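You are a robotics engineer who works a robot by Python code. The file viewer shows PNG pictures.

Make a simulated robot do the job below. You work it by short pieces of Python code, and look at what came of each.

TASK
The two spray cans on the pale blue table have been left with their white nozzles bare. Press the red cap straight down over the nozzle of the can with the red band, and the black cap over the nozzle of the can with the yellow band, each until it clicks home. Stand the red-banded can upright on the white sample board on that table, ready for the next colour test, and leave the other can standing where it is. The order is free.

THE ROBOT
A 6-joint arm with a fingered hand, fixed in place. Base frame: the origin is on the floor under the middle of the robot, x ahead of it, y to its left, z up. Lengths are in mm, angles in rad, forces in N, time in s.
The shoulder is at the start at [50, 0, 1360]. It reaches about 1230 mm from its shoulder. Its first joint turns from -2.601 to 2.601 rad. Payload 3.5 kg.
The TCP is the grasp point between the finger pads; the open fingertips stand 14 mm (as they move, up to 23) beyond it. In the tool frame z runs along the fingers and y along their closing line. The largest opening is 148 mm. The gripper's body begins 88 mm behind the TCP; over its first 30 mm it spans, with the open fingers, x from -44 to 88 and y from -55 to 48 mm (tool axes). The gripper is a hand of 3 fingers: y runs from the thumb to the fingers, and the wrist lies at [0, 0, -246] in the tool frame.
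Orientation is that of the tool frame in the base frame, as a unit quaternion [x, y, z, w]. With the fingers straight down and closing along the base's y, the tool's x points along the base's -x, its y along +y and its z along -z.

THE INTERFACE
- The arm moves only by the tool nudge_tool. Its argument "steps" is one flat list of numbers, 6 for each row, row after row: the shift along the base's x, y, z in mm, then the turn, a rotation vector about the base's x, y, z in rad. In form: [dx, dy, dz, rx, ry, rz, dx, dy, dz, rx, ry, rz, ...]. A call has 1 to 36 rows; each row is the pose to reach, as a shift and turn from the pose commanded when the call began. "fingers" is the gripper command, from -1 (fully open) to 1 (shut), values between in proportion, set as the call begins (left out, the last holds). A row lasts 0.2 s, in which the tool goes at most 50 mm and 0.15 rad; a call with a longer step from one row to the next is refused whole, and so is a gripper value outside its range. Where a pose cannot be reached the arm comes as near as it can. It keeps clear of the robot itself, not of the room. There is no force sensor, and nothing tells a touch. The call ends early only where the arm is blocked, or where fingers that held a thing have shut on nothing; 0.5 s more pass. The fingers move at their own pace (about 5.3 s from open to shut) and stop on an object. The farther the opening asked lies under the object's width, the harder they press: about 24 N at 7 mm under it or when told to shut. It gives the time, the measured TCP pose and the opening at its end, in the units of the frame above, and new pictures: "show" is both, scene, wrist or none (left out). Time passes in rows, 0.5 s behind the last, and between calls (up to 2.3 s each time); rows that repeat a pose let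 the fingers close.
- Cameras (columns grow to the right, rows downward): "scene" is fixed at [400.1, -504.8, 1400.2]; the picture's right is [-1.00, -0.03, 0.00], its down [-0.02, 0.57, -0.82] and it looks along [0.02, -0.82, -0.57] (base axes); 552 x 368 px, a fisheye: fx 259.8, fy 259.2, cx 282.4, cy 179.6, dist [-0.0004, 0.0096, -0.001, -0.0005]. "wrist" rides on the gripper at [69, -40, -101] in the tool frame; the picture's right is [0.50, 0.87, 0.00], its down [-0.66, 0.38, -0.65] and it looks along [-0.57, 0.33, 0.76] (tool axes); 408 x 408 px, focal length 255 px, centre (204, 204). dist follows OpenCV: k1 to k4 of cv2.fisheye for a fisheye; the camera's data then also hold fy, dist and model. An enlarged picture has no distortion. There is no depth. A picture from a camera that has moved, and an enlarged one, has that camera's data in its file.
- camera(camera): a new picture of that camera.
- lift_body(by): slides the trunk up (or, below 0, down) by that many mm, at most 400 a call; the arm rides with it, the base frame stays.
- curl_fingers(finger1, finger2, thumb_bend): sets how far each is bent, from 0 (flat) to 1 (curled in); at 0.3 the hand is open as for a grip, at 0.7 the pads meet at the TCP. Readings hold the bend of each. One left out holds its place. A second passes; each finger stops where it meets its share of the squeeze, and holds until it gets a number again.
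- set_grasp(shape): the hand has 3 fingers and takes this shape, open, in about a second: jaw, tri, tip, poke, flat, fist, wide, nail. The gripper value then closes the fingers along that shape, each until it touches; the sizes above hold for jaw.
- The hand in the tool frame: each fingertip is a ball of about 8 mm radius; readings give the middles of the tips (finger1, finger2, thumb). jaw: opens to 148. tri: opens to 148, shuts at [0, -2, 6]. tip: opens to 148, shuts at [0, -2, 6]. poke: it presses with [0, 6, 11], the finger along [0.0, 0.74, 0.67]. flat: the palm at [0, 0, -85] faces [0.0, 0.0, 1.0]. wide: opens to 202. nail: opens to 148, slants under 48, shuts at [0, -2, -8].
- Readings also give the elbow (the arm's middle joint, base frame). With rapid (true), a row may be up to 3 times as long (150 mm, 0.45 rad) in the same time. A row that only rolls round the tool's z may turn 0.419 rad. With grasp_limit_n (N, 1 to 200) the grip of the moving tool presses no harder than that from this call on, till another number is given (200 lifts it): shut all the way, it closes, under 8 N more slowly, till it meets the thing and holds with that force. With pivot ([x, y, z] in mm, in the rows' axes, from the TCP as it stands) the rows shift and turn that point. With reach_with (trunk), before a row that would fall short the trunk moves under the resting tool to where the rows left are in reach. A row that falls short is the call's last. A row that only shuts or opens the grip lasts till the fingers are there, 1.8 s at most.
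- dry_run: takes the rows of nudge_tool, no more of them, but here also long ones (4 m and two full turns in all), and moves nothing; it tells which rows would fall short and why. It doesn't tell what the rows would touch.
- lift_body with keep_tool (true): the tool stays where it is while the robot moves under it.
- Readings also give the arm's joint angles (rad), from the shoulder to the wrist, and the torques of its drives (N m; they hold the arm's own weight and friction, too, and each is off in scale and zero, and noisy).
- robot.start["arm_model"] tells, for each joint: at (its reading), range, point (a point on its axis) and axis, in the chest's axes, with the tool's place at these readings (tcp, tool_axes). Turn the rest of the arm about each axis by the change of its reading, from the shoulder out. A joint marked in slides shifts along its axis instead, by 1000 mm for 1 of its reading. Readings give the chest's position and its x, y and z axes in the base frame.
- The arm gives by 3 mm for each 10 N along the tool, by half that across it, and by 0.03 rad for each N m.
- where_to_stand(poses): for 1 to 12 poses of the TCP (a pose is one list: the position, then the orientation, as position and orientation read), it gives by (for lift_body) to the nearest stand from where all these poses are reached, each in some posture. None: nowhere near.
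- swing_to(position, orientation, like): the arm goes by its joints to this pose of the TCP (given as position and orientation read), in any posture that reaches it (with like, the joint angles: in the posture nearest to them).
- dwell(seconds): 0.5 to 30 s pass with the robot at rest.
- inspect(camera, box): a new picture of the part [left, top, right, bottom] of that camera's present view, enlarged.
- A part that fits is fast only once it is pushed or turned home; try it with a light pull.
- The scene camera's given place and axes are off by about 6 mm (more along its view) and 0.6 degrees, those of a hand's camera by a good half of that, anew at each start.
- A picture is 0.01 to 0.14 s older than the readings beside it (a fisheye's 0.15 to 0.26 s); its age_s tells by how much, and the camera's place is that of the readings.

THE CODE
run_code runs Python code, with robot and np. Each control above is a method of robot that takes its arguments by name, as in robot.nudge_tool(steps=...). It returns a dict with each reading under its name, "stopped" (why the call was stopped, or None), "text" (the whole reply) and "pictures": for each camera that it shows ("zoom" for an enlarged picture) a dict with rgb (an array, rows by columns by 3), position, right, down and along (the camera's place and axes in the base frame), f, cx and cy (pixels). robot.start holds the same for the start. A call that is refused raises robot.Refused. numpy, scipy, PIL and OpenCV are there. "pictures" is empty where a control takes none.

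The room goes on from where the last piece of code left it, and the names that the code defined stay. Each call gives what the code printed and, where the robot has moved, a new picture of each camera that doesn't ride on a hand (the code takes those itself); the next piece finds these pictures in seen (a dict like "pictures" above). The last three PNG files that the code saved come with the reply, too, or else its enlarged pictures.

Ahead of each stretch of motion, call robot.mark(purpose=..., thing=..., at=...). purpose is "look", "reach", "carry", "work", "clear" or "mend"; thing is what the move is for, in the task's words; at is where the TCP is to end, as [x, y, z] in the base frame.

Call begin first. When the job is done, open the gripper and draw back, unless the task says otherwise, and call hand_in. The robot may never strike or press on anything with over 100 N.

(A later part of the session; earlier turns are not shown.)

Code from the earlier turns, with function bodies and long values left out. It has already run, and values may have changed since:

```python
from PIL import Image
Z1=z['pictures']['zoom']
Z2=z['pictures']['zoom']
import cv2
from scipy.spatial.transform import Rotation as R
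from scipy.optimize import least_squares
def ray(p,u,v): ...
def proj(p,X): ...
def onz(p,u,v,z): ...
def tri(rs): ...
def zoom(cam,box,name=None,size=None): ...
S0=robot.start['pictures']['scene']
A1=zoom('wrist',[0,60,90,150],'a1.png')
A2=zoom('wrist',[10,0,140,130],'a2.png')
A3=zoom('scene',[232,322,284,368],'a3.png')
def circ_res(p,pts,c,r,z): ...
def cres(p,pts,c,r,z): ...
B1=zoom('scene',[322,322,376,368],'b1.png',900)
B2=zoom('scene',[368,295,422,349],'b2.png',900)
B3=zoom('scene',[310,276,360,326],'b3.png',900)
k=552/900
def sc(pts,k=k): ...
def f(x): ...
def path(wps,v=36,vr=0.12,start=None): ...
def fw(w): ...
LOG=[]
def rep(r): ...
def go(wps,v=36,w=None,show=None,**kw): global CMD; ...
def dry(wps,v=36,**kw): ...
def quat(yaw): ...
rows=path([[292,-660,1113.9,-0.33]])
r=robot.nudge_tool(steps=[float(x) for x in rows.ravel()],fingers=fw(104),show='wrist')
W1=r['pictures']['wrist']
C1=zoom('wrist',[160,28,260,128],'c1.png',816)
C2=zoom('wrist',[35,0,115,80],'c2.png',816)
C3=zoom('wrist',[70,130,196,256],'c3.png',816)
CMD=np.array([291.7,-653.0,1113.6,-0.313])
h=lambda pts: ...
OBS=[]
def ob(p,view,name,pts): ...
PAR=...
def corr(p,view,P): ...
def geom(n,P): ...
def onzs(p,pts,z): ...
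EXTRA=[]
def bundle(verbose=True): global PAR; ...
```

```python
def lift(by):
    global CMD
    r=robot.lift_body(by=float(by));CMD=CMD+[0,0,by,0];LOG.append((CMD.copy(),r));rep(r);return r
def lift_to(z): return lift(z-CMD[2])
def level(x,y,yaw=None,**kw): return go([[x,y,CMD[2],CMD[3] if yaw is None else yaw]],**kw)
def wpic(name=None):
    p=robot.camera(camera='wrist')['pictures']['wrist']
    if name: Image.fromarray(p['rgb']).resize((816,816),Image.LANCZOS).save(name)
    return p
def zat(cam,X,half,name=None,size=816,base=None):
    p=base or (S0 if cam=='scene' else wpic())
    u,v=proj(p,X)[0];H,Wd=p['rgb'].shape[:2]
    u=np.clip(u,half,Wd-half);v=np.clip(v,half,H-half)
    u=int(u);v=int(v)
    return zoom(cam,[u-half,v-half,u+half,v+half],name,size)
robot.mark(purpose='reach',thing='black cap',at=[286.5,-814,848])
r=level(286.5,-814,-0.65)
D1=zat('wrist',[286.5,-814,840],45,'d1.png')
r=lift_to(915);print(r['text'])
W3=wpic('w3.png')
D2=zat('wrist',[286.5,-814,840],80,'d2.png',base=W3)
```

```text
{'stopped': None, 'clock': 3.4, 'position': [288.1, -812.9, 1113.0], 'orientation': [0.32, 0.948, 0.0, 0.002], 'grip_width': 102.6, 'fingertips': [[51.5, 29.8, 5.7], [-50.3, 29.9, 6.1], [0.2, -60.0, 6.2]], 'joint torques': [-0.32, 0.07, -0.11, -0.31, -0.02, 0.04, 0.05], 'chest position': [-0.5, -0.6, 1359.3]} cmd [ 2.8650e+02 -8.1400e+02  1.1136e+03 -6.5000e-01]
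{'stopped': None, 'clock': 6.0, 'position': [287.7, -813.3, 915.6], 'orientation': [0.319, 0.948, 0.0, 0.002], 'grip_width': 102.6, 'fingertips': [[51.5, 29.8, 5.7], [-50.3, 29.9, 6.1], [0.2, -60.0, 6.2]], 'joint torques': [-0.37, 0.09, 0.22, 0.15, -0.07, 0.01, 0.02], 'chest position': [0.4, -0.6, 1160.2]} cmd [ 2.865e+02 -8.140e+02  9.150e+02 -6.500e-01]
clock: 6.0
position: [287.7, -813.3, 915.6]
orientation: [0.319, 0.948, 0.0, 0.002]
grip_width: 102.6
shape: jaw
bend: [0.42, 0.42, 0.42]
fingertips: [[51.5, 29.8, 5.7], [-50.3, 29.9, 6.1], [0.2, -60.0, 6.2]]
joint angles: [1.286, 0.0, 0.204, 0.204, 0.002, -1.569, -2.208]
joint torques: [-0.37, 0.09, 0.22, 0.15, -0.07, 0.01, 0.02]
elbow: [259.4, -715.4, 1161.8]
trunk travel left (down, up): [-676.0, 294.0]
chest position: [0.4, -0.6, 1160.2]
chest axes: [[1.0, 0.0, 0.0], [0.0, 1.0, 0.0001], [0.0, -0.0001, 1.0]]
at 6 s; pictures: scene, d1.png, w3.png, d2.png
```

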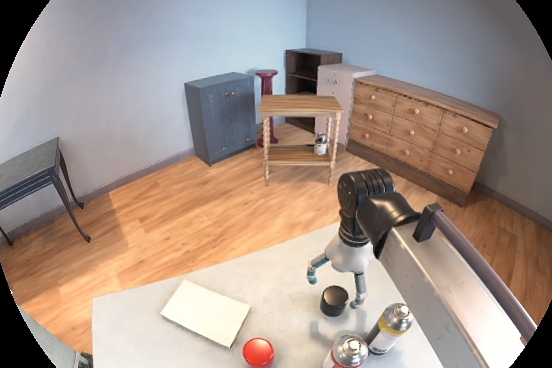

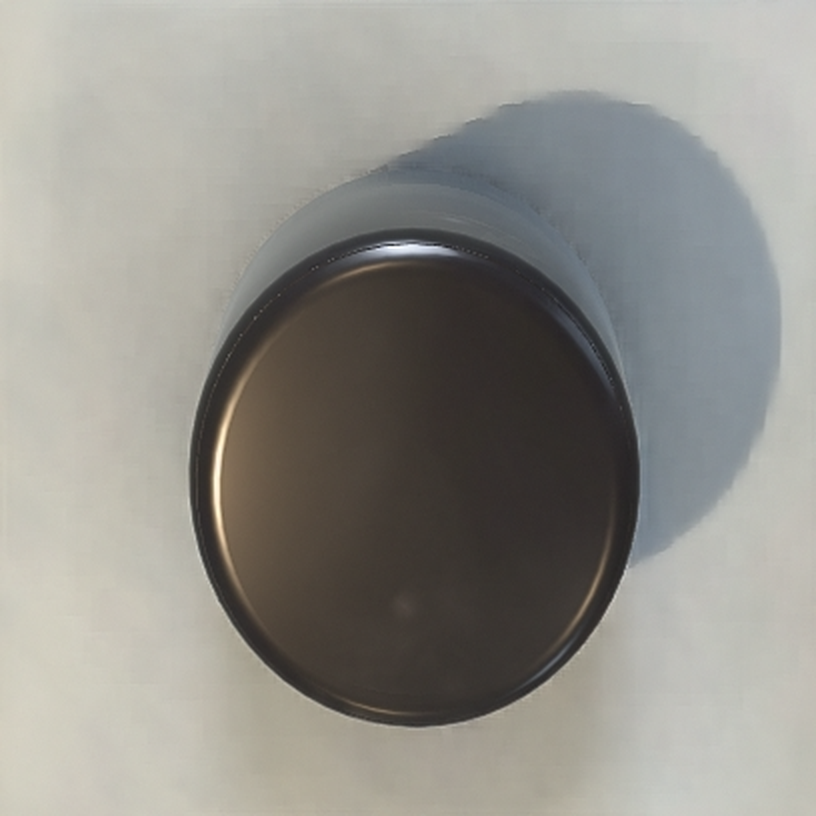

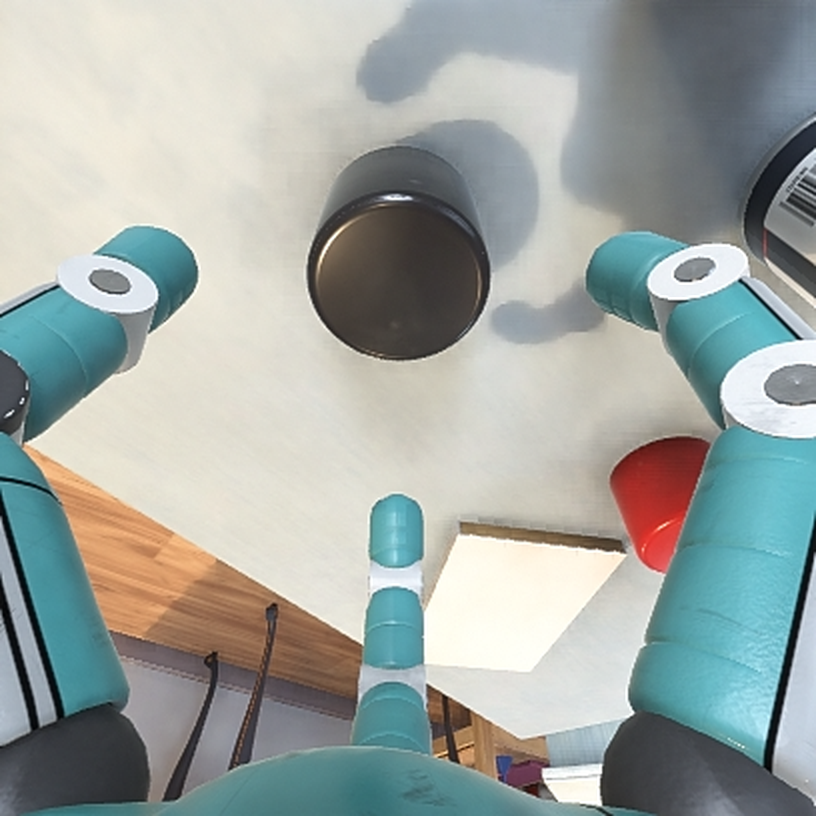

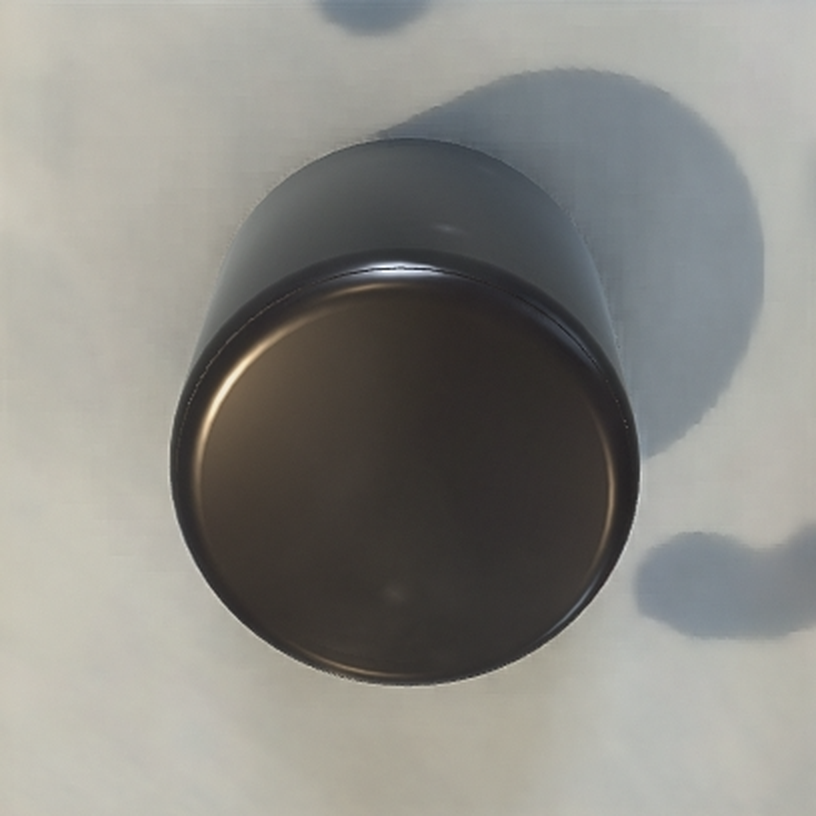

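```python
np.set_printoptions(suppress=True)
ob(D1,'w2','bcap_top',h([(189,480),(210,590),(280,680),(415,727),(545,682),(618,590),(640,480)]))
ob(D1,'w2','bcap_bot',h([(410,167),(320,193),(250,260),(500,192)]))
ob(D2,'w3','bcap_top',h([(170,470),(195,565),(270,646),(405,686),(540,646),(615,565),(640,470)]))
ob(D2,'w3','bcap_bot',h([(405,138),(320,158),(250,213),(490,157),(560,210)]))
ob(W3,'w3','bd1',h([(458,534)]));ob(W3,'w3','bd2',h([(627,553)]));ob(W3,'w3','bd3',h([(531,672)]))
ob(W3,'w3','rcap_bot',h([(611,478),(630,452),(665,438),(700,437)]))
bundle()
E1=zat('scene',[287,-813,900],42,'e1.png',900)
E2=zoom('wrist',[338,50,408,160],'e2.png',816)
```

```text
zt 805.2(3.0), rcx 461.0(2.2), rcy -675.7(1.9), bcx 290.1(1.8), bcy -816.2(1.6), rcr 31.8(0.2), bcr 32.0(0.2), rch 49.6(0.8), bch 49.5(0.8), redx 294.4(1.7), redy -645.9(1.5), yelx 189.0(1.5), yely -706.1(1.4), redr 31.9(0.2), yelr 31.6(0.3), redh 149.6(1.1), yelh 143.4(1.0), redrr 16.5(0.1), yelrr 16.8(0.2), redd 18.6(0.8), yeld 21.4(0.7), bdh 12.0(0.6), bd0x 683.0(3.0), bd0y -866.0(2.6), bd1x 492.1(2.4), bd1y -804.8(2.0), bd2x 528.6(2.4), bd2y -691.5(2.1), bd3x 718.8(3.0), bd3y -751.0(2.6), St0 -6.1(2.3), Sr0 0.9(1.7), Wt0 -0.3(1.4), Wr0 -0.8(1.3), St1 -1.3(2.4), Sr1 -3.3(2.9), Wt1 -1.5(1.7), Wr1 -1.0(2.4), St2 -1.3(2.3), Sr2 -3.4(2.2), Wt2 -2.7(2.4), Wr2 -2.4(2.4)
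[('s', 'rcap_top', 0.58), ('s', 'rcap_bot', 0.41), ('w0', 'rcap_bot', 0.35), ('w0', 'rcap_top', 0.1), ('w1', 'rcap_bot', 0.33), ('w1', 'rcap_top', 0.4), ('s', 'bcap_top', 0.32), ('s', 'bcap_bot', 0.48), ('w1', 'bcap_top', 0.32), ('w1', 'bcap_bot', 0.6), ('s', 'red_sh', 0.46), ('s', 'red_bot', 1.15), ('s', 'red_rim', 0.25), ('w0', 'red_sh', 0.42), ('w0', 'red_rim', 0.53), ('w1', 'red_sh', 0.52), ('w1', 'red_rim', 0.24), ('w1', 'red_bot', 0.97), ('s', 'yel_sh', 0.08), ('s', 'yel_bot', 0.12), ('s', 'yel_rim', 0.47), ('s', 'bd0', 0.33), ('w1', 'bd0', 0.33), ('s', 'bd1', 0.26), ('w1', 'bd1', 0.32), ('s', 'bd2', 0.51), ('w1', 'bd2', 0.79), ('s', 'bd3', 0.17), ('w1', 'bd3', 0.12), ('w2', 'bcap_top', 0.23), ('w2', 'bcap_bot', 0.22), ('w3', 'bcap_top', 0.28), ('w3', 'bcap_bot', 0.14), ('w3', 'bd1', 0.25), ('w3', 'bd2', 0.29), ('w3', 'bd3', 0.29), ('w3', 'rcap_bot', 0.43)]
at 6 s; pictures: e1.png, e2.png
```

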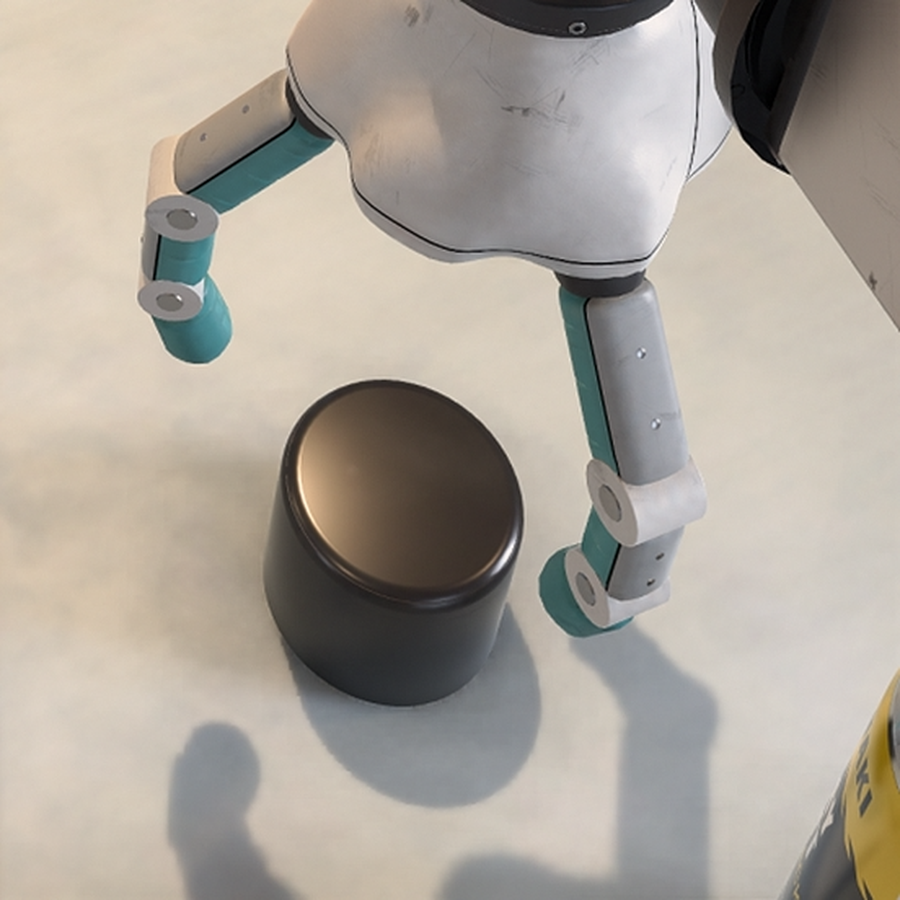

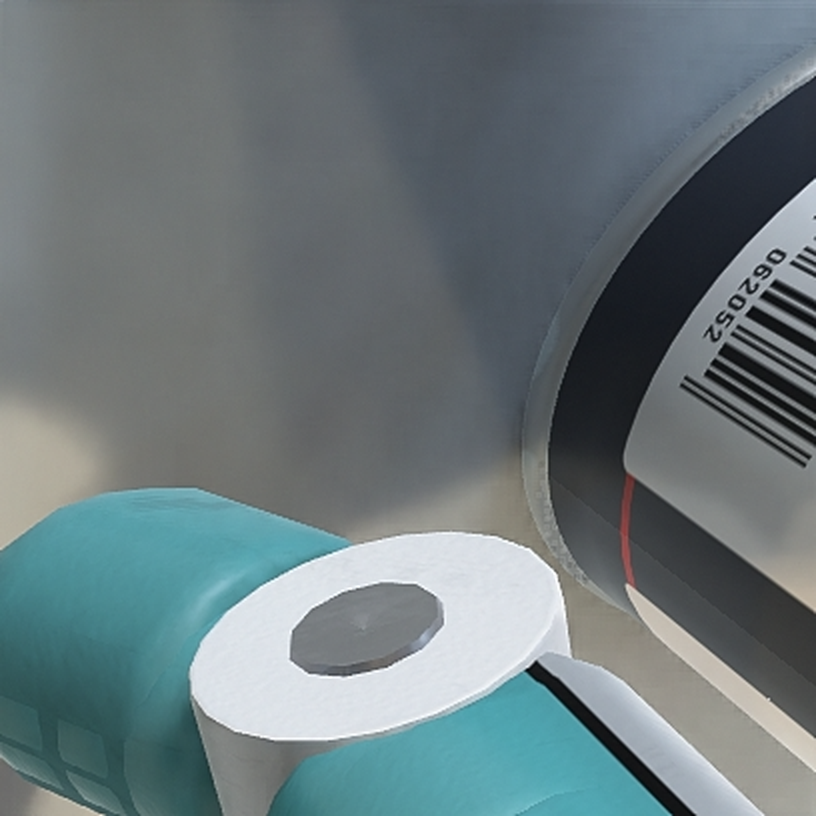

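```python
def tips(r): return np.array(r['position'])+R.from_quat(r['orientation']).apply(np.array(r['fingertips']))
def circle(c,r,z,n=90):
    th=np.linspace(0,2*np.pi,n);return np.stack([c[0]+r*np.cos(th),c[1]+r*np.sin(th),np.full_like(th,z)],1)
def ball(p,X,r=8):
    d=X-p['position'];d/=np.linalg.norm(d);a=np.cross(d,[0,0,1]);a/=np.linalg.norm(a);b=np.cross(d,a)
    th=np.linspace(0,2*np.pi,40);return X+r*(np.outer(np.cos(th),a)+np.outer(np.sin(th),b))
def overlay(p,curves,name,size=900):
    s=size/p['rgb'].shape[0]
    im=cv2.resize(np.ascontiguousarray(p['rgb']),None,fx=s,fy=s,interpolation=cv2.INTER_CUBIC)
    for C in curves:
        for u,v in proj(p,C)*s-.5: cv2.circle(im,(int(round(u)),int(round(v))),1,(255,0,255),-1)
    Image.fromarray(im).save(name)
R3=r
F1=zoom('wrist',[40,30,370,360])
q=corr(F1,'w3',PAR);overlay(q,[ball(q,X) for X in tips(R3)],'o1.png',1100)
q=corr(E1,'s',PAR);overlay(q,[ball(q,X) for X in tips(R3)],'o2.png')
q=corr(E2,'w3',PAR);overlay(q,[circle(*geom('red_bot',PAR))],'o3.png',600)
```

```text
at 6 s; pictures: o1.png, o2.png, o3.png
```

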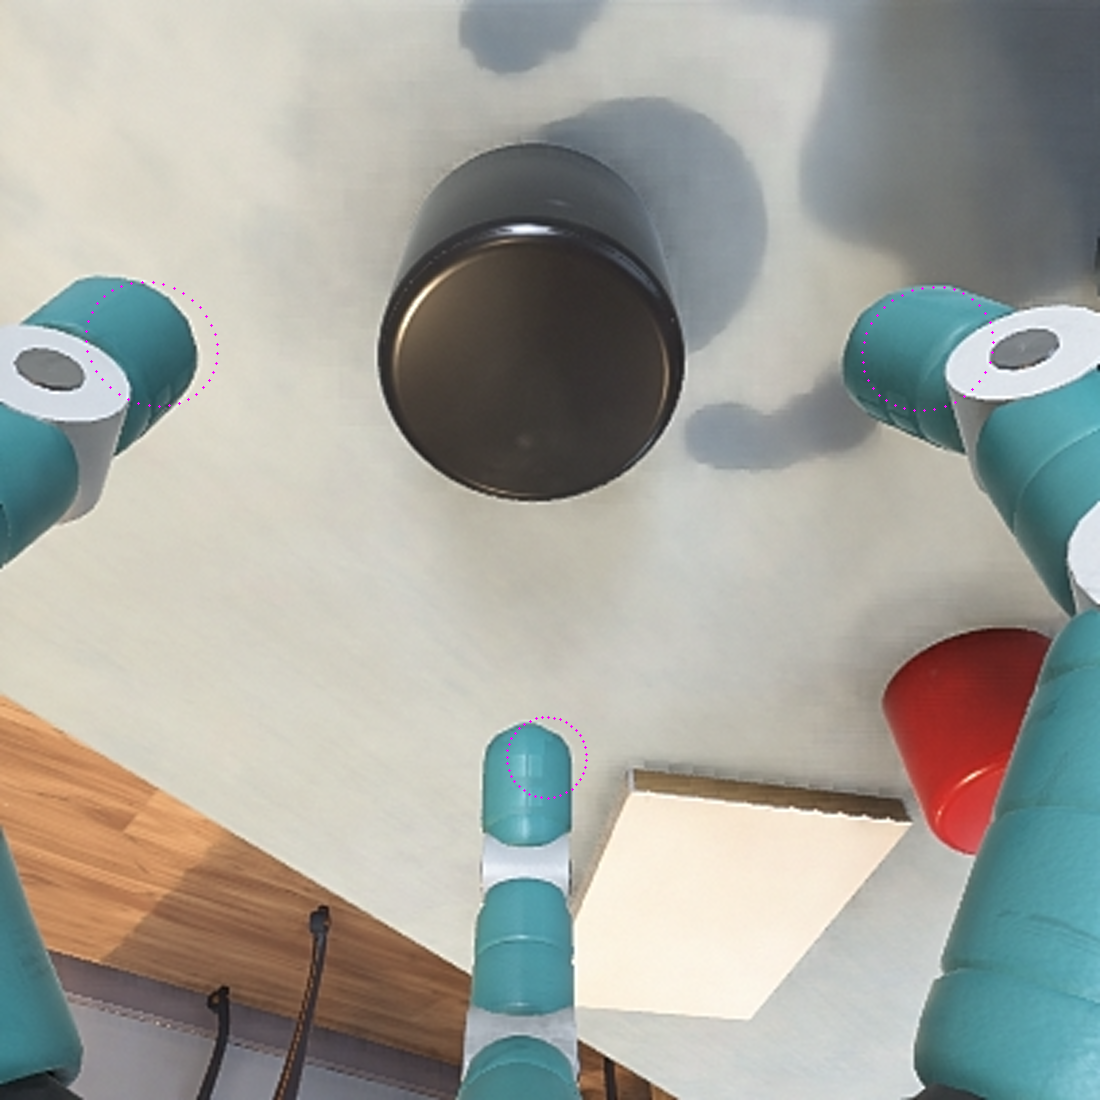

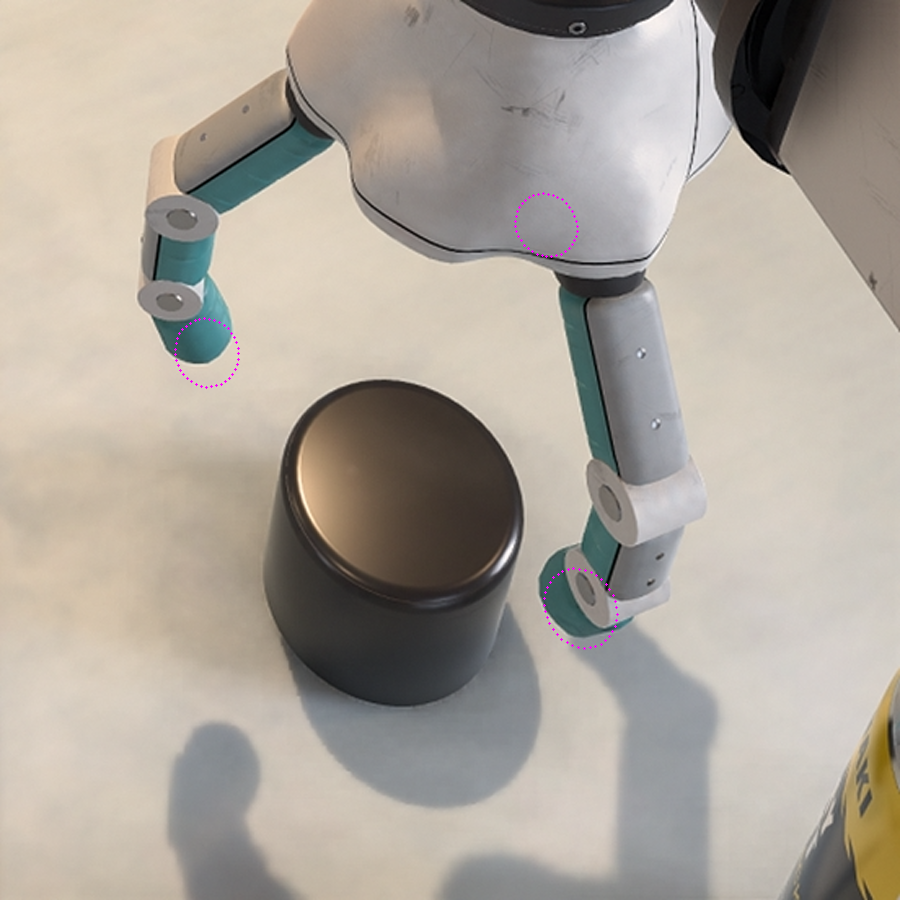

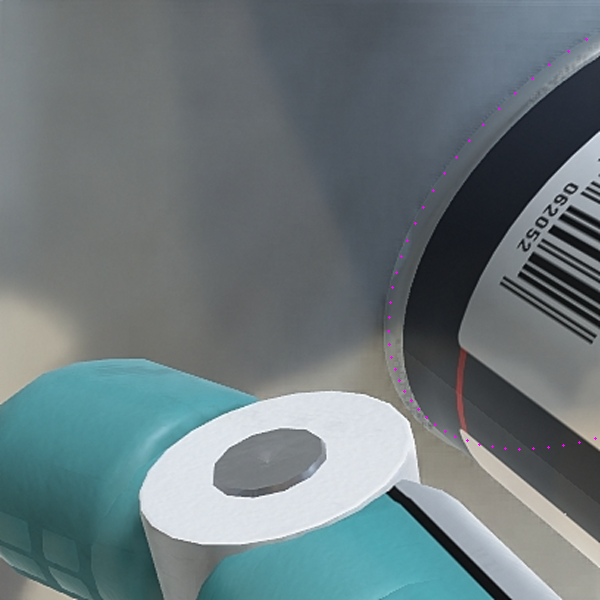

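```python
KN=[]
T=tips(R3)
for X,uv in zip(T,sc([(908,350),(527,764),(131,340)],408/1100)): KN.append((F1,'w3',X,uv,0.6))
for X,uv in zip(T[:2],sc([(577,597),(199,330)])): KN.append((E1,'s',X,uv,1.3))
def kn(P):
    out=[]
    for p,v,X,uv,s in KN:
        q=corr(p,v,P);d=(X-q['position'])@q['along']
        out+=list((proj(q,X)[0]-np.array(uv)-.5)*d/q['f']/s)
    return np.array(out)
EXTRA[:]=[kn]
_g=geom
def geom(n,P):
    c,r,z=_g(n,P)
    if n in('red_bot','yel_bot'): r+=P['dbot']
    return c,r,z
PAR['dbot']=1
ob(E2,'w3','red_bot',h([(523,450),(535,365),(570,280),(630,195),(710,120),(800,55),(535,530),(575,585)]))
bundle();print(kn(PAR).round(1))
```

```text
zt 805.3(0.9), rcx 460.0(0.8), rcy -672.0(0.6), bcx 290.3(0.5), bcy -813.0(0.4), rcr 31.9(0.2), bcr 32.1(0.2), rch 48.6(0.8), bch 48.6(0.7), redx 294.1(0.6), redy -643.2(0.4), yelx 188.0(0.7), yely -704.6(0.6), redr 31.4(0.2), yelr 31.6(0.3), redh 146.7(1.1), yelh 140.1(1.0), redrr 16.5(0.1), yelrr 16.9(0.2), redd 20.3(0.8), yeld 21.6(0.7), bdh 11.4(0.5), bd0x 682.1(1.4), bd0y -860.5(1.1), bd1x 491.7(1.0), bd1y -800.6(0.7), bd2x 527.5(1.0), bd2y -687.4(0.7), bd3x 717.2(1.5), bd3y -745.7(1.0), St0 -5.7(1.3), Sr0 0.1(1.6), Wt0 1.9(0.5), Wr0 0.1(1.3), St1 1.8(1.1), Sr1 -5.8(2.3), Wt1 -1.8(0.5), Wr1 3.2(1.8), St2 -2.3(1.2), Sr2 -6.8(1.8), Wt2 -1.7(0.7), Wr2 -5.9(1.8), dbot 1.4(0.2)
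[('s', 'rcap_top', 0.6), ('s', 'rcap_bot', 0.39), ('w0', 'rcap_bot', 0.31), ('w0', 'rcap_top', 0.07), ('w1', 'rcap_bot', 0.31), ('w1', 'rcap_top', 0.44), ('s', 'bcap_top', 0.36), ('s', 'bcap_bot', 0.33), ('w1', 'bcap_top', 0.38), ('w1', 'bcap_bot', 0.5), ('s', 'red_sh', 0.23), ('s', 'red_bot', 0.94), ('s', 'red_rim', 0.25), ('w0', 'red_sh', 0.29), ('w0', 'red_rim', 0.53), ('w1', 'red_sh', 0.13), ('w1', 'red_rim', 0.21), ('w1', 'red_bot', 0.5), ('s', 'yel_sh', 0.09), ('s', 'yel_bot', 0.44), ('s', 'yel_rim', 0.49), ('s', 'bd0', 0.38), ('w1', 'bd0', 0.38), ('s', 'bd1', 0.26), ('w1', 'bd1', 0.31), ('s', 'bd2', 0.45), ('w1', 'bd2', 0.72), ('s', 'bd3', 0.33), ('w1', 'bd3', 0.13), ('w2', 'bcap_top', 0.23), ('w2', 'bcap_bot', 0.2), ('w3', 'bcap_top', 0.34), ('w3', 'bcap_bot', 0.17), ('w3', 'bd1', 0.24), ('w3', 'bd2', 0.27), ('w3', 'bd3', 0.39), ('w3', 'rcap_bot', 0.39), ('w3', 'red_bot', 0.36)]
[-0.2  0.8  1.  -1.1 -0.5  1.1  0.3 -0.7  1.5  1.6]
at 6 s; pictures: none, as the robot has not moved
```

```python
robot.mark(purpose='reach',thing='black cap',at=[290.3,-813,839])
r=lift_to(838.5)
def hold(n,dx=0,dy=0,w=None,**kw):
    global CMD
    a=dict(steps=[float(dx),float(dy),0,0,0,0]*n,**kw)
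    if w is not None:a['fingers']=fw(w)
    r=robot.nudge_tool(**a);CMD=CMD+[dx,dy,0,0];LOG.append((CMD.copy(),r));rep(r);return r
r=hold(2,2.5,0.3,w=0);print(r['text'])
R4=r
W4=wpic('w4.png')
E4=zat('scene',[290,-813,850],36,'e4.png',900)
```

```text
{'stopped': None, 'clock': 7.2, 'position': [287.4, -814.1, 837.4], 'orientation': [0.319, 0.948, 0.0, 0.002], 'grip_width': 102.6, 'fingertips': [[51.5, 29.8, 5.7], [-50.3, 29.9, 6.1], [0.2, -60.0, 6.2]], 'joint torques': [0.59, 0.08, 0.1, 0.03, 0.02, 0.01, -0.03], 'chest position': [-0.1, -0.7, 1083.8]} cmd [ 286.5  -814.    838.5    -0.65]
{'stopped': None, 'clock': 8.1, 'position': [290.5, -813.2, 838.3], 'orientation': [0.319, 0.948, 0.0, 0.002], 'grip_width': 89.2, 'fingertips': [[44.0, 25.4, 5.2], [-43.3, 25.0, 6.4], [0.4, -54.3, 5.4]], 'joint torques': [0.29, 0.09, -0.16, -0.31, 0.0, 0.02, -0.02], 'chest position': [-0.6, 0.4, 1085.4]} cmd [ 289.   -813.7   838.5    -0.65]
clock: 8.1
position: [290.5, -813.2, 838.3]
orientation: [0.319, 0.948, 0.0, 0.002]
grip_width: 89.2
shape: jaw
bend: [0.47, 0.47, 0.44]
fingertips: [[44.0, 25.4, 5.2], [-43.3, 25.0, 6.4], [0.4, -54.3, 5.4]]
joint angles: [1.283, 0.0, 0.204, 0.204, 0.003, -1.569, -2.204]
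joint torques: [0.29, 0.09, -0.16, -0.31, 0.0, 0.02, -0.02]
elbow: [261.3, -717.3, 1081.2]
joints allow a turn about the tool's z of: [5.061, -0.698]
trunk travel left (down, up): [-600.0, 370.0]
chest position: [-0.6, 0.4, 1085.4]
chest axes: [[1.0, 0.0, 0.0], [0.0, 1.0, 0.0001], [0.0, -0.0001, 1.0]]
at 9 s; pictures: scene, w4.png, e4.png
```

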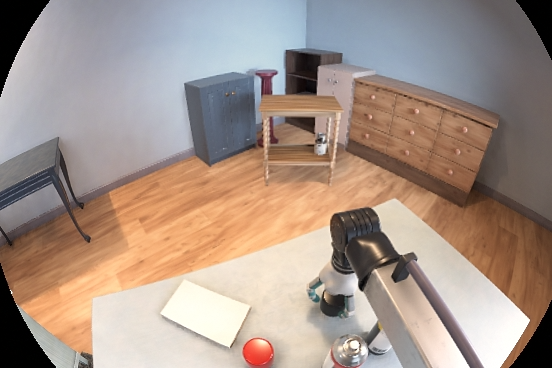

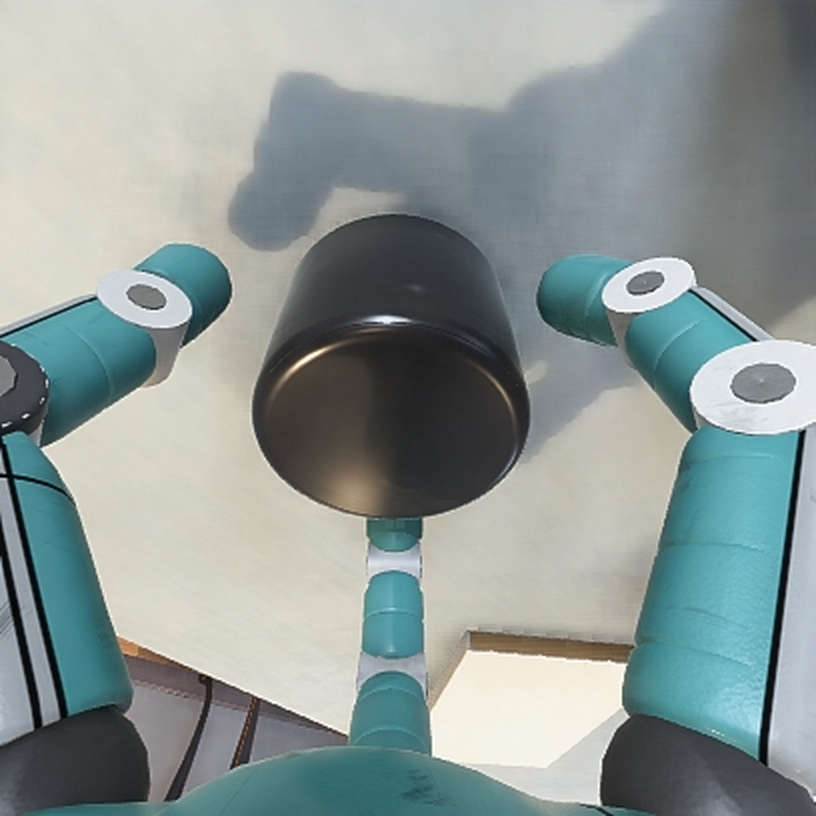

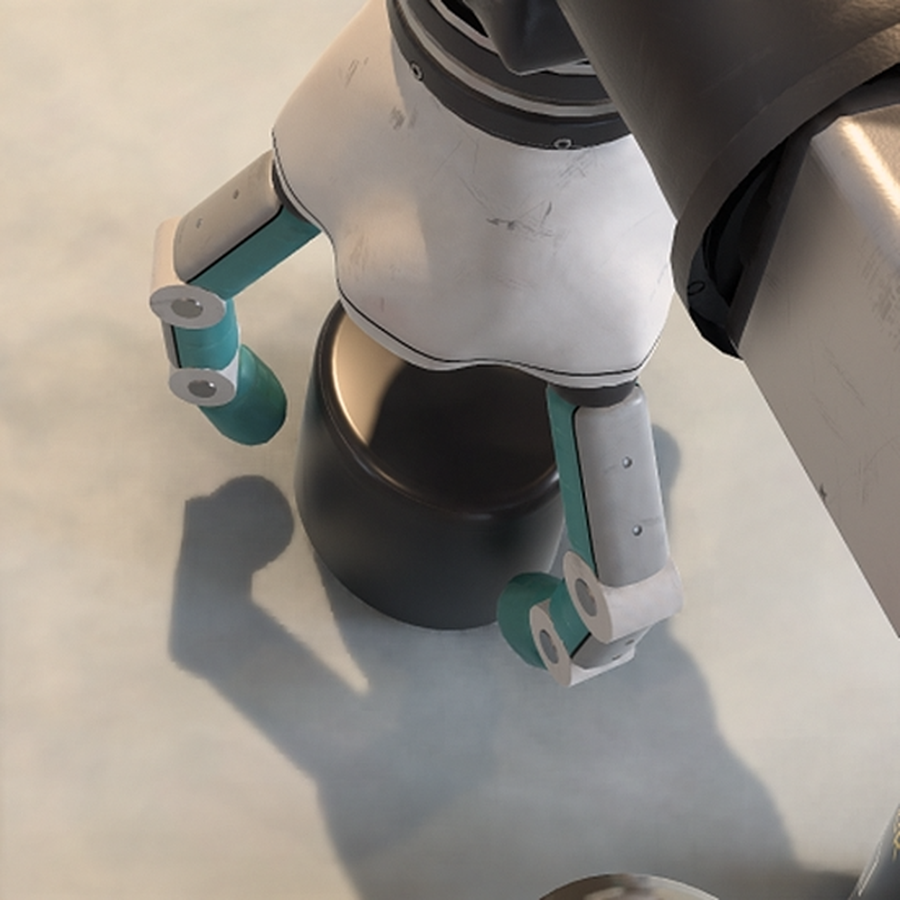

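```python
ob(W4,'w4','bcap_top',h([(251,415),(270,470),(320,505),(390,518),(460,506),(512,470),(531,418)]))
ob(W4,'w4','bcap_bot',h([(396,214),(340,227),(305,255),(450,227),(487,260)]))
r=robot.camera(camera='wrist');print(r['text'])
W5=r['pictures']['wrist'];Image.fromarray(W5['rgb']).resize((816,816),Image.LANCZOS).save('w5.png')
```

```text
taken
at 9 s; pictures: w5.png
```

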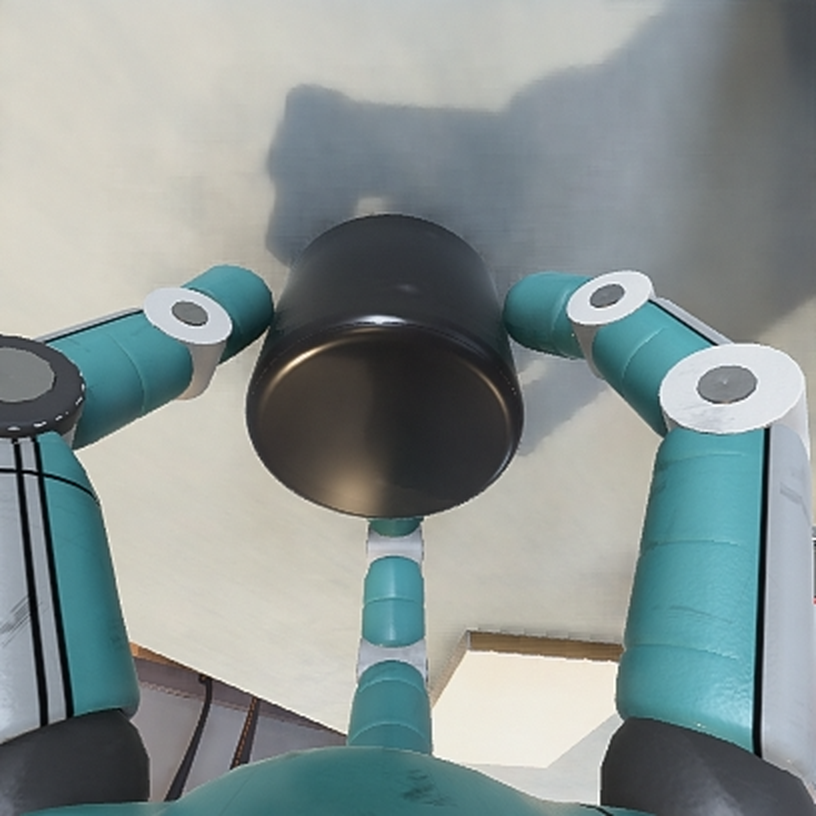

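```python
robot.mark(purpose='carry',thing='black cap',at=[188,-704.6,1043])
r=lift_to(1043)
r=level(220,-739);R6=r
W6=wpic('w6.png')
G1=zat('wrist',[188,-704.6,950],70,'g1.png',base=W6)
G2=zoom('wrist',[110,95,280,265],'g2.png',816)
```

```text
{'stopped': None, 'clock': 11.8, 'position': [291.0, -813.0, 1044.6], 'orientation': [0.319, 0.948, 0.0, 0.002], 'grip_width': 61.2, 'fingertips': [[32.5, 17.4, 6.6], [-27.8, 16.8, 5.7], [-0.4, -39.7, 5.2]], 'joint torques': [0.27, 0.07, 0.16, 0.03, -0.02, 0.01, 0.0], 'chest position': [0.2, -0.1, 1288.3]} cmd [ 289.   -813.7  1043.     -0.65]
{'stopped': None, 'clock': 13.1, 'position': [222.9, -738.1, 1043.9], 'orientation': [0.319, 0.948, 0.0, 0.004], 'grip_width': 61.2, 'fingertips': [[32.5, 17.4, 6.6], [-28.9, 16.9, 5.8], [-0.4, -39.7, 5.2]], 'joint torques': [-0.41, 0.07, 0.29, 0.16, -0.09, -0.07, 0.04], 'chest position': [0.2, 0.0, 1288.3]} cmd [ 220.   -739.   1043.     -0.65]
at 13 s; pictures: scene, w6.png, g1.png, g2.png
```

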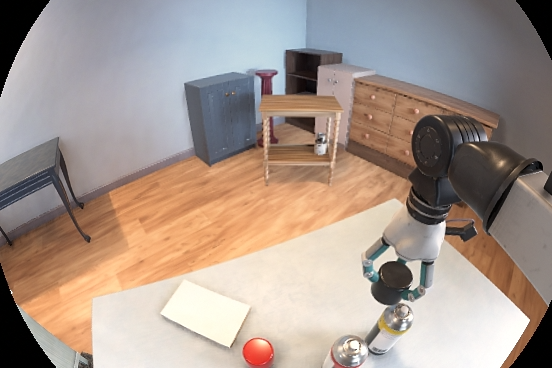

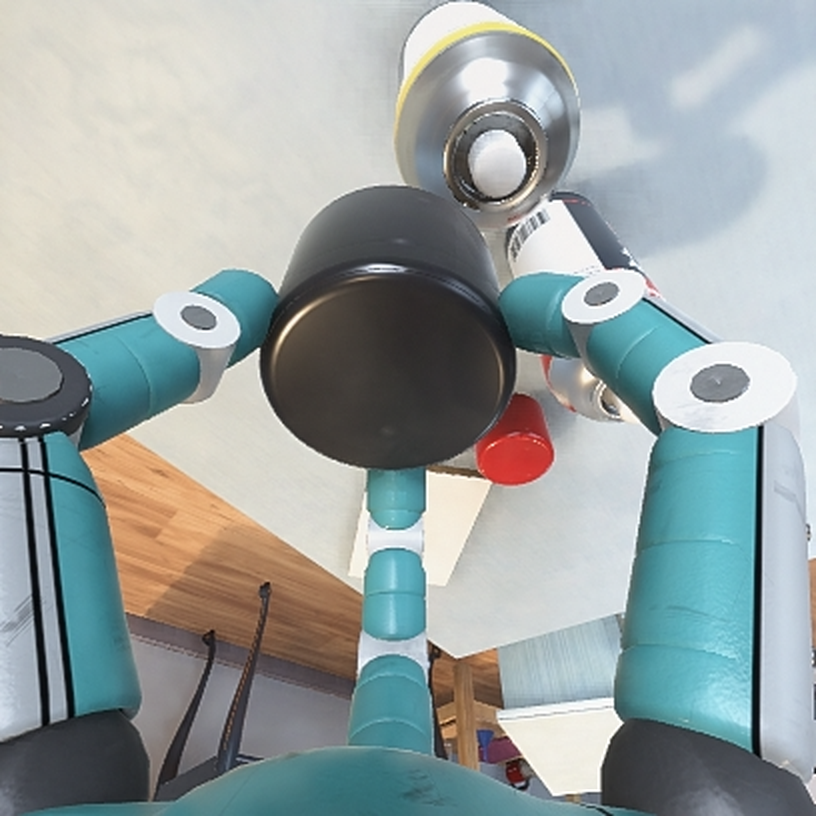

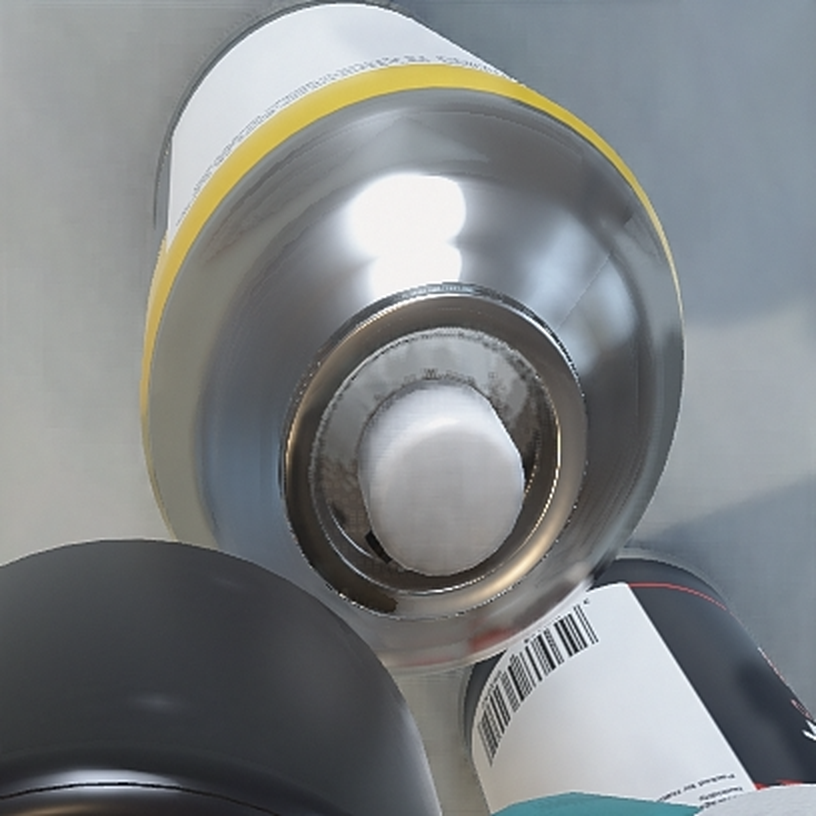

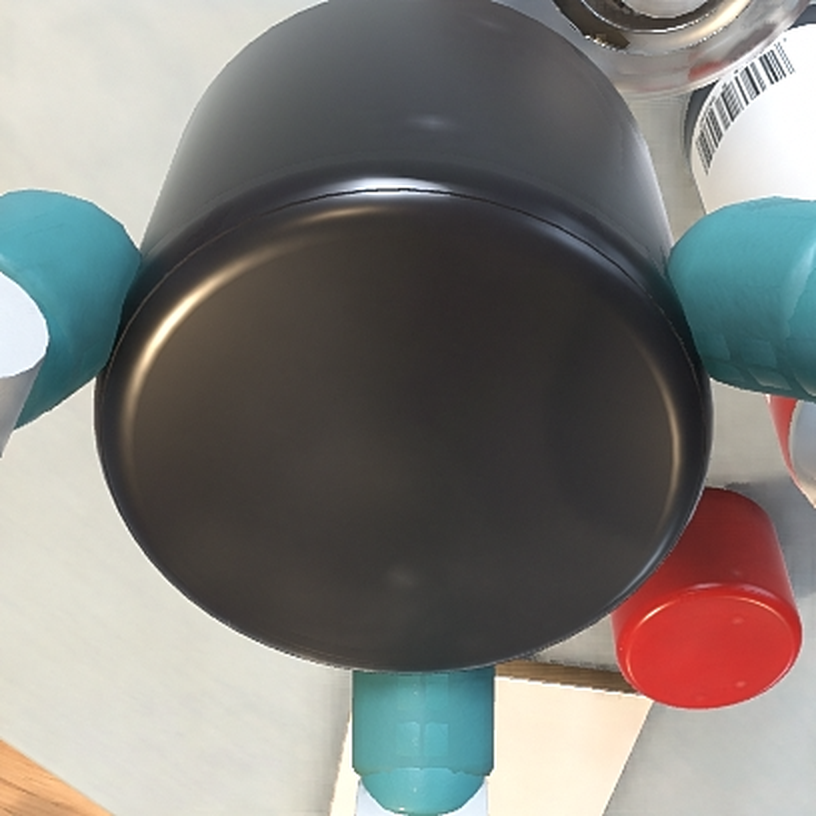

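```python
G2=zoom('wrist',[115,80,275,240],'g2.png',816)
G3=zat('scene',[215,-730,1015],34,'g3.png',900)
ob(G1,'w6','yel_sh',h([(150,400),(168,295),(225,195),(310,120),(430,87),(530,105),(620,175),(672,270),(684,360)]))
ob(G1,'w6','yel_rim',h([(445,286),(350,325),(295,400),(281,475),(310,570),(420,620),(525,572),(588,440),(570,355),(520,305)]))
bundle()
```

```text
zt 805.3(0.9), rcx 460.3(0.7), rcy -672.5(0.6), bcx 290.3(0.5), bcy -813.2(0.4), rcr 31.9(0.2), bcr 32.1(0.1), rch 48.7(0.8), bch 48.7(0.6), redx 294.3(0.5), redy -643.4(0.4), yelx 189.5(0.5), yely -703.2(0.5), redr 31.5(0.2), yelr 31.2(0.2), redh 146.9(1.0), yelh 142.5(0.8), redrr 16.5(0.1), yelrr 16.7(0.1), redd 19.8(0.8), yeld 21.8(0.6), bdh 11.6(0.5), bd0x 682.3(1.2), bd0y -861.6(1.0), bd1x 491.7(0.8), bd1y -801.1(0.7), bd2x 527.7(0.9), bd2y -688.0(0.7), bd3x 717.6(1.3), bd3y -746.8(1.0), St0 -5.3(1.3), Sr0 0.5(1.6), Wt0 2.3(0.4), Wr0 -0.4(1.3), St1 1.8(1.1), Sr1 -5.2(2.1), Wt1 -2.2(0.5), Wr1 1.5(1.7), St2 -2.1(1.1), Sr2 -4.3(1.6), Wt2 -1.5(0.7), Wr2 -5.8(1.6), dbot 1.1(0.2)
[('s', 'rcap_top', 0.59), ('s', 'rcap_bot', 0.4), ('w0', 'rcap_bot', 0.3), ('w0', 'rcap_top', 0.09), ('w1', 'rcap_bot', 0.33), ('w1', 'rcap_top', 0.43), ('s', 'bcap_top', 0.43), ('s', 'bcap_bot', 0.28), ('w1', 'bcap_top', 0.37), ('w1', 'bcap_bot', 0.48), ('s', 'red_sh', 0.26), ('s', 'red_bot', 1.02), ('s', 'red_rim', 0.24), ('w0', 'red_sh', 0.35), ('w0', 'red_rim', 0.55), ('w1', 'red_sh', 0.2), ('w1', 'red_rim', 0.21), ('w1', 'red_bot', 0.5), ('s', 'yel_sh', 0.25), ('s', 'yel_bot', 0.77), ('s', 'yel_rim', 0.49), ('s', 'bd0', 0.38), ('w1', 'bd0', 0.38), ('s', 'bd1', 0.23), ('w1', 'bd1', 0.31), ('s', 'bd2', 0.37), ('w1', 'bd2', 0.72), ('s', 'bd3', 0.42), ('w1', 'bd3', 0.11), ('w2', 'bcap_top', 0.23), ('w2', 'bcap_bot', 0.21), ('w3', 'bcap_top',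 0.33), ('w3', 'bcap_bot', 0.14), ('w3', 'bd1', 0.22), ('w3', 'bd2', 0.35), ('w3', 'bd3', 0.48), ('w3', 'rcap_bot', 0.4), ('w3', 'red_bot', 0.38), ('w4', 'bcap_top', 0.42), ('w4', 'bcap_bot', 0.26), ('w6', 'yel_sh', 0.27), ('w6', 'yel_rim', 0.21)]
at 13 s; pictures: g2.png, g3.png
```

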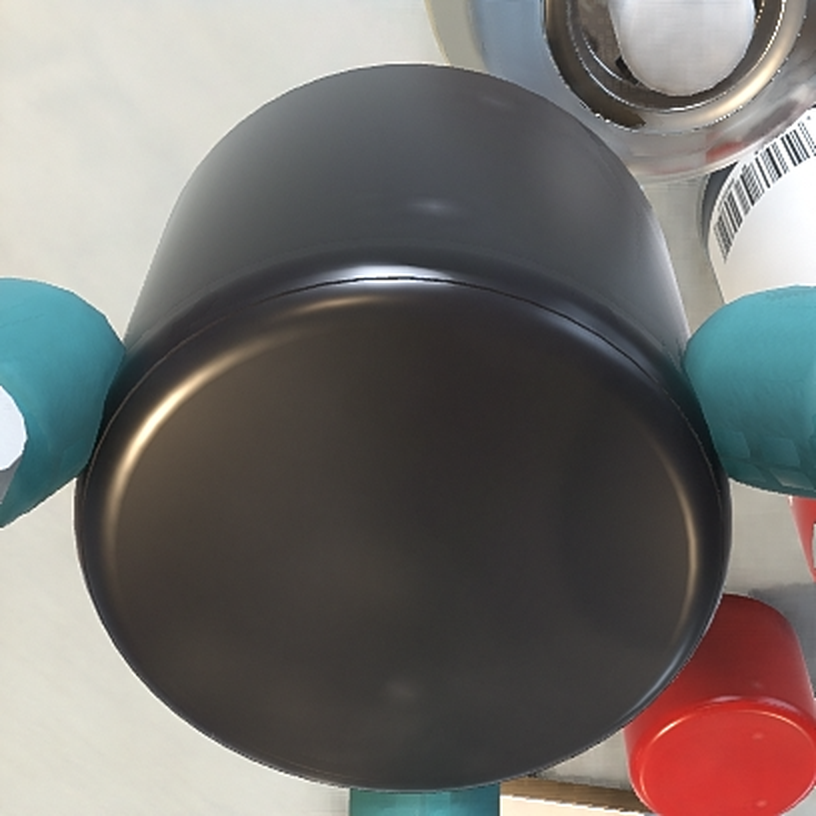

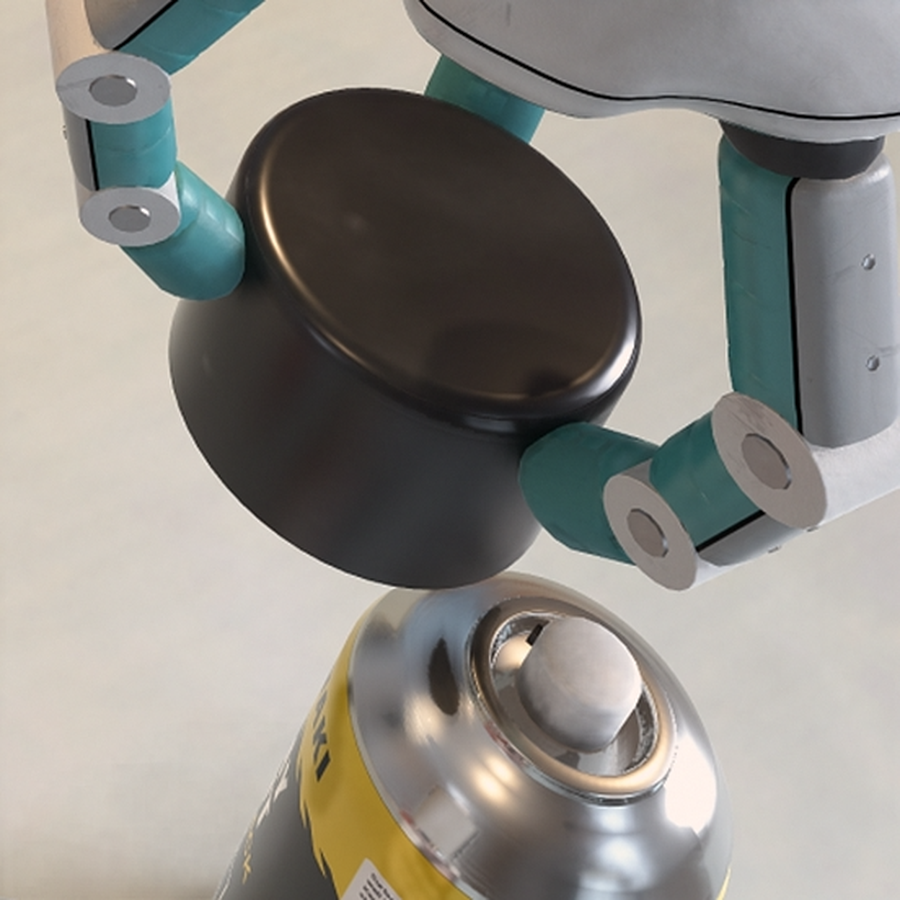

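```python
from scipy.spatial import ConvexHull
def cap_pts(pose,sh):
    rb,rt,H,fi=sh
    prof=[(rb,0)]+[(rt-fi+fi*np.cos(a),H-fi+fi*np.sin(a)) for a in np.linspace(0,np.pi/2,6)]
    X=np.concatenate([circle((0,0),r_,z_,121)[:-1] for r_,z_ in prof])
    return R.from_rotvec([pose[3],pose[4],0]).apply(X)+pose[:3]
def sil(q,pts,pose,sh):
    X=cap_pts(np.array(pose),sh);E=ConvexHull(proj(q,X)).equations
    d=(np.array(pose[:3])+[0,0,25]-q['position'])@q['along']
    return ((np.array(pts)+.5)@E[:,:2].T+E[:,2]).max(1)*d/q['f']
def shapefit(a):
    O=[(corr(p,v,PAR),pts) for p,v,n,pts in OBS if n.startswith(a)]
    o=least_squares(lambda x:np.concatenate([sil(q,pts,[x[0],x[1],PAR['zt'],0,0],x[2:]) for q,pts in O]+[[(x[5]-3.5)*.3]]),[PAR[a[:2]+'x'],PAR[a[:2]+'y'],32,32,50,3.5])
    print(o.x.round(2),o.fun.std());return o.x[2:]
SHB=shapefit('bcap');SHR=shapefit('rcap')
def posefit(O,x0,sh,free=True):
    def f(x):
        out=[]
        for q,pts,s in O:
            ps=x[:5].copy()
            if s: ps[:3]+=x[5:8]
            out.append(sil(q,pts,ps,sh)/0.25)
        return np.concatenate(out+[x[5:8]/0.8])
    o=least_squares(f,list(x0)+[0,0,0,0,0],x_scale=[1,1,1,.02,.02,1,1,1])
    print('pose',o.x.round(3),'sd',np.sqrt(np.diag(np.linalg.pinv(o.jac.T@o.jac))).round(3),'rms',o.fun.std()*.25);return o.x[:5]
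pw=h([(405,64),(310,82),(230,132),(180,198),(150,275),(500,80),(580,125),(640,195),(672,275),(75,520),(95,615),(170,712),(280,772),(405,791),(530,773),(630,720),(705,630),(732,525)])
ps=sc([(365,87),(290,107),(245,155),(169,355),(185,425),(240,505),(330,567),(425,589),(500,572),(530,542),(540,155),(605,225),(641,325),(630,385)])
P6=posefit([(corr(G2,'w6',PAR),pw,0),(corr(G3,'s',PAR),ps,1)],[222,-738,1000],SHB)
posefit([(corr(G2,'w6',PAR),pw,0)],[222,-738,1000],SHB)
posefit([(corr(G3,'s',PAR),ps,0)],[222,-738,1000],SHB)
print(R6['position'])
print('nozzle',tri([ray(corr(G1,'w6',PAR),224,248),ray(corr(B2,'s',PAR),497*k,243*k)]))
print('nozzle red',tri([ray(corr(C1,'w1',PAR),206,322),ray(corr(B1,'s',PAR),484*k,402*k)]))
```

```text
[ 290.44 -813.31   32.31   31.86   50.28    2.  ] 0.29744915027880675
[ 460.52 -672.65   32.2    31.67   51.68    3.84] 0.3367139015210927
pose [ 218.552 -739.175  993.355   -0.012   -0.018    2.368   -0.696    0.921] sd [0.136 0.138 0.192 0.004 0.006 0.287 0.289 0.481] rms 0.20254628640107677
pose [ 218.442 -739.129  993.268   -0.009   -0.007    0.       0.       0.   ] sd [0.176 0.144 0.248 0.005 0.017 0.8   0.8   0.8  ] rms 0.11601200598571891
pose [ 221.516 -739.252  996.2     -0.036   -0.       0.       0.       0.   ] sd [0.346 0.383 0.951 0.018 0.015 0.8   0.8   0.8  ] rms 0.13672183982404446
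[222.9, -738.1, 1043.9]
nozzle (array([ 189.83197418, -703.00808269,  980.0338485 ]), [np.float64(0.008002947174934), np.float64(0.008002947174869468)])
nozzle red (array([ 294.27826102, -643.56197173,  982.79604123]), [np.float64(0.19886228715576895), np.float64(0.19886228715588133)])
at 13 s; pictures: none, as the robot has not moved
```

```python
robot.mark(purpose='carry',thing='black cap',at=[191,-703,1043])
r=level(220-29.3,-739+36.2,v=20);R7=r
H1=zoom('wrist',[105,60,285,240],'h1.png',816)
H2=zat('scene',[190,-703,990],30,'h2.png',900)
```

```text
{'stopped': None, 'clock': 14.3, 'position': [192.6, -701.6, 1043.2], 'orientation': [0.319, 0.948, 0.0, 0.003], 'grip_width': 61.1, 'fingertips': [[33.0, 18.6, 6.0], [-28.9, 16.9, 5.8], [-0.4, -39.7, 5.2]], 'joint torques': [0.48, 0.08, 0.58, 0.48, -0.08, -0.07, -0.04], 'chest position': [0.2, 0.0, 1288.3]} cmd [ 190.7  -702.8  1043.     -0.65]
at 14 s; pictures: scene, h1.png, h2.png
```

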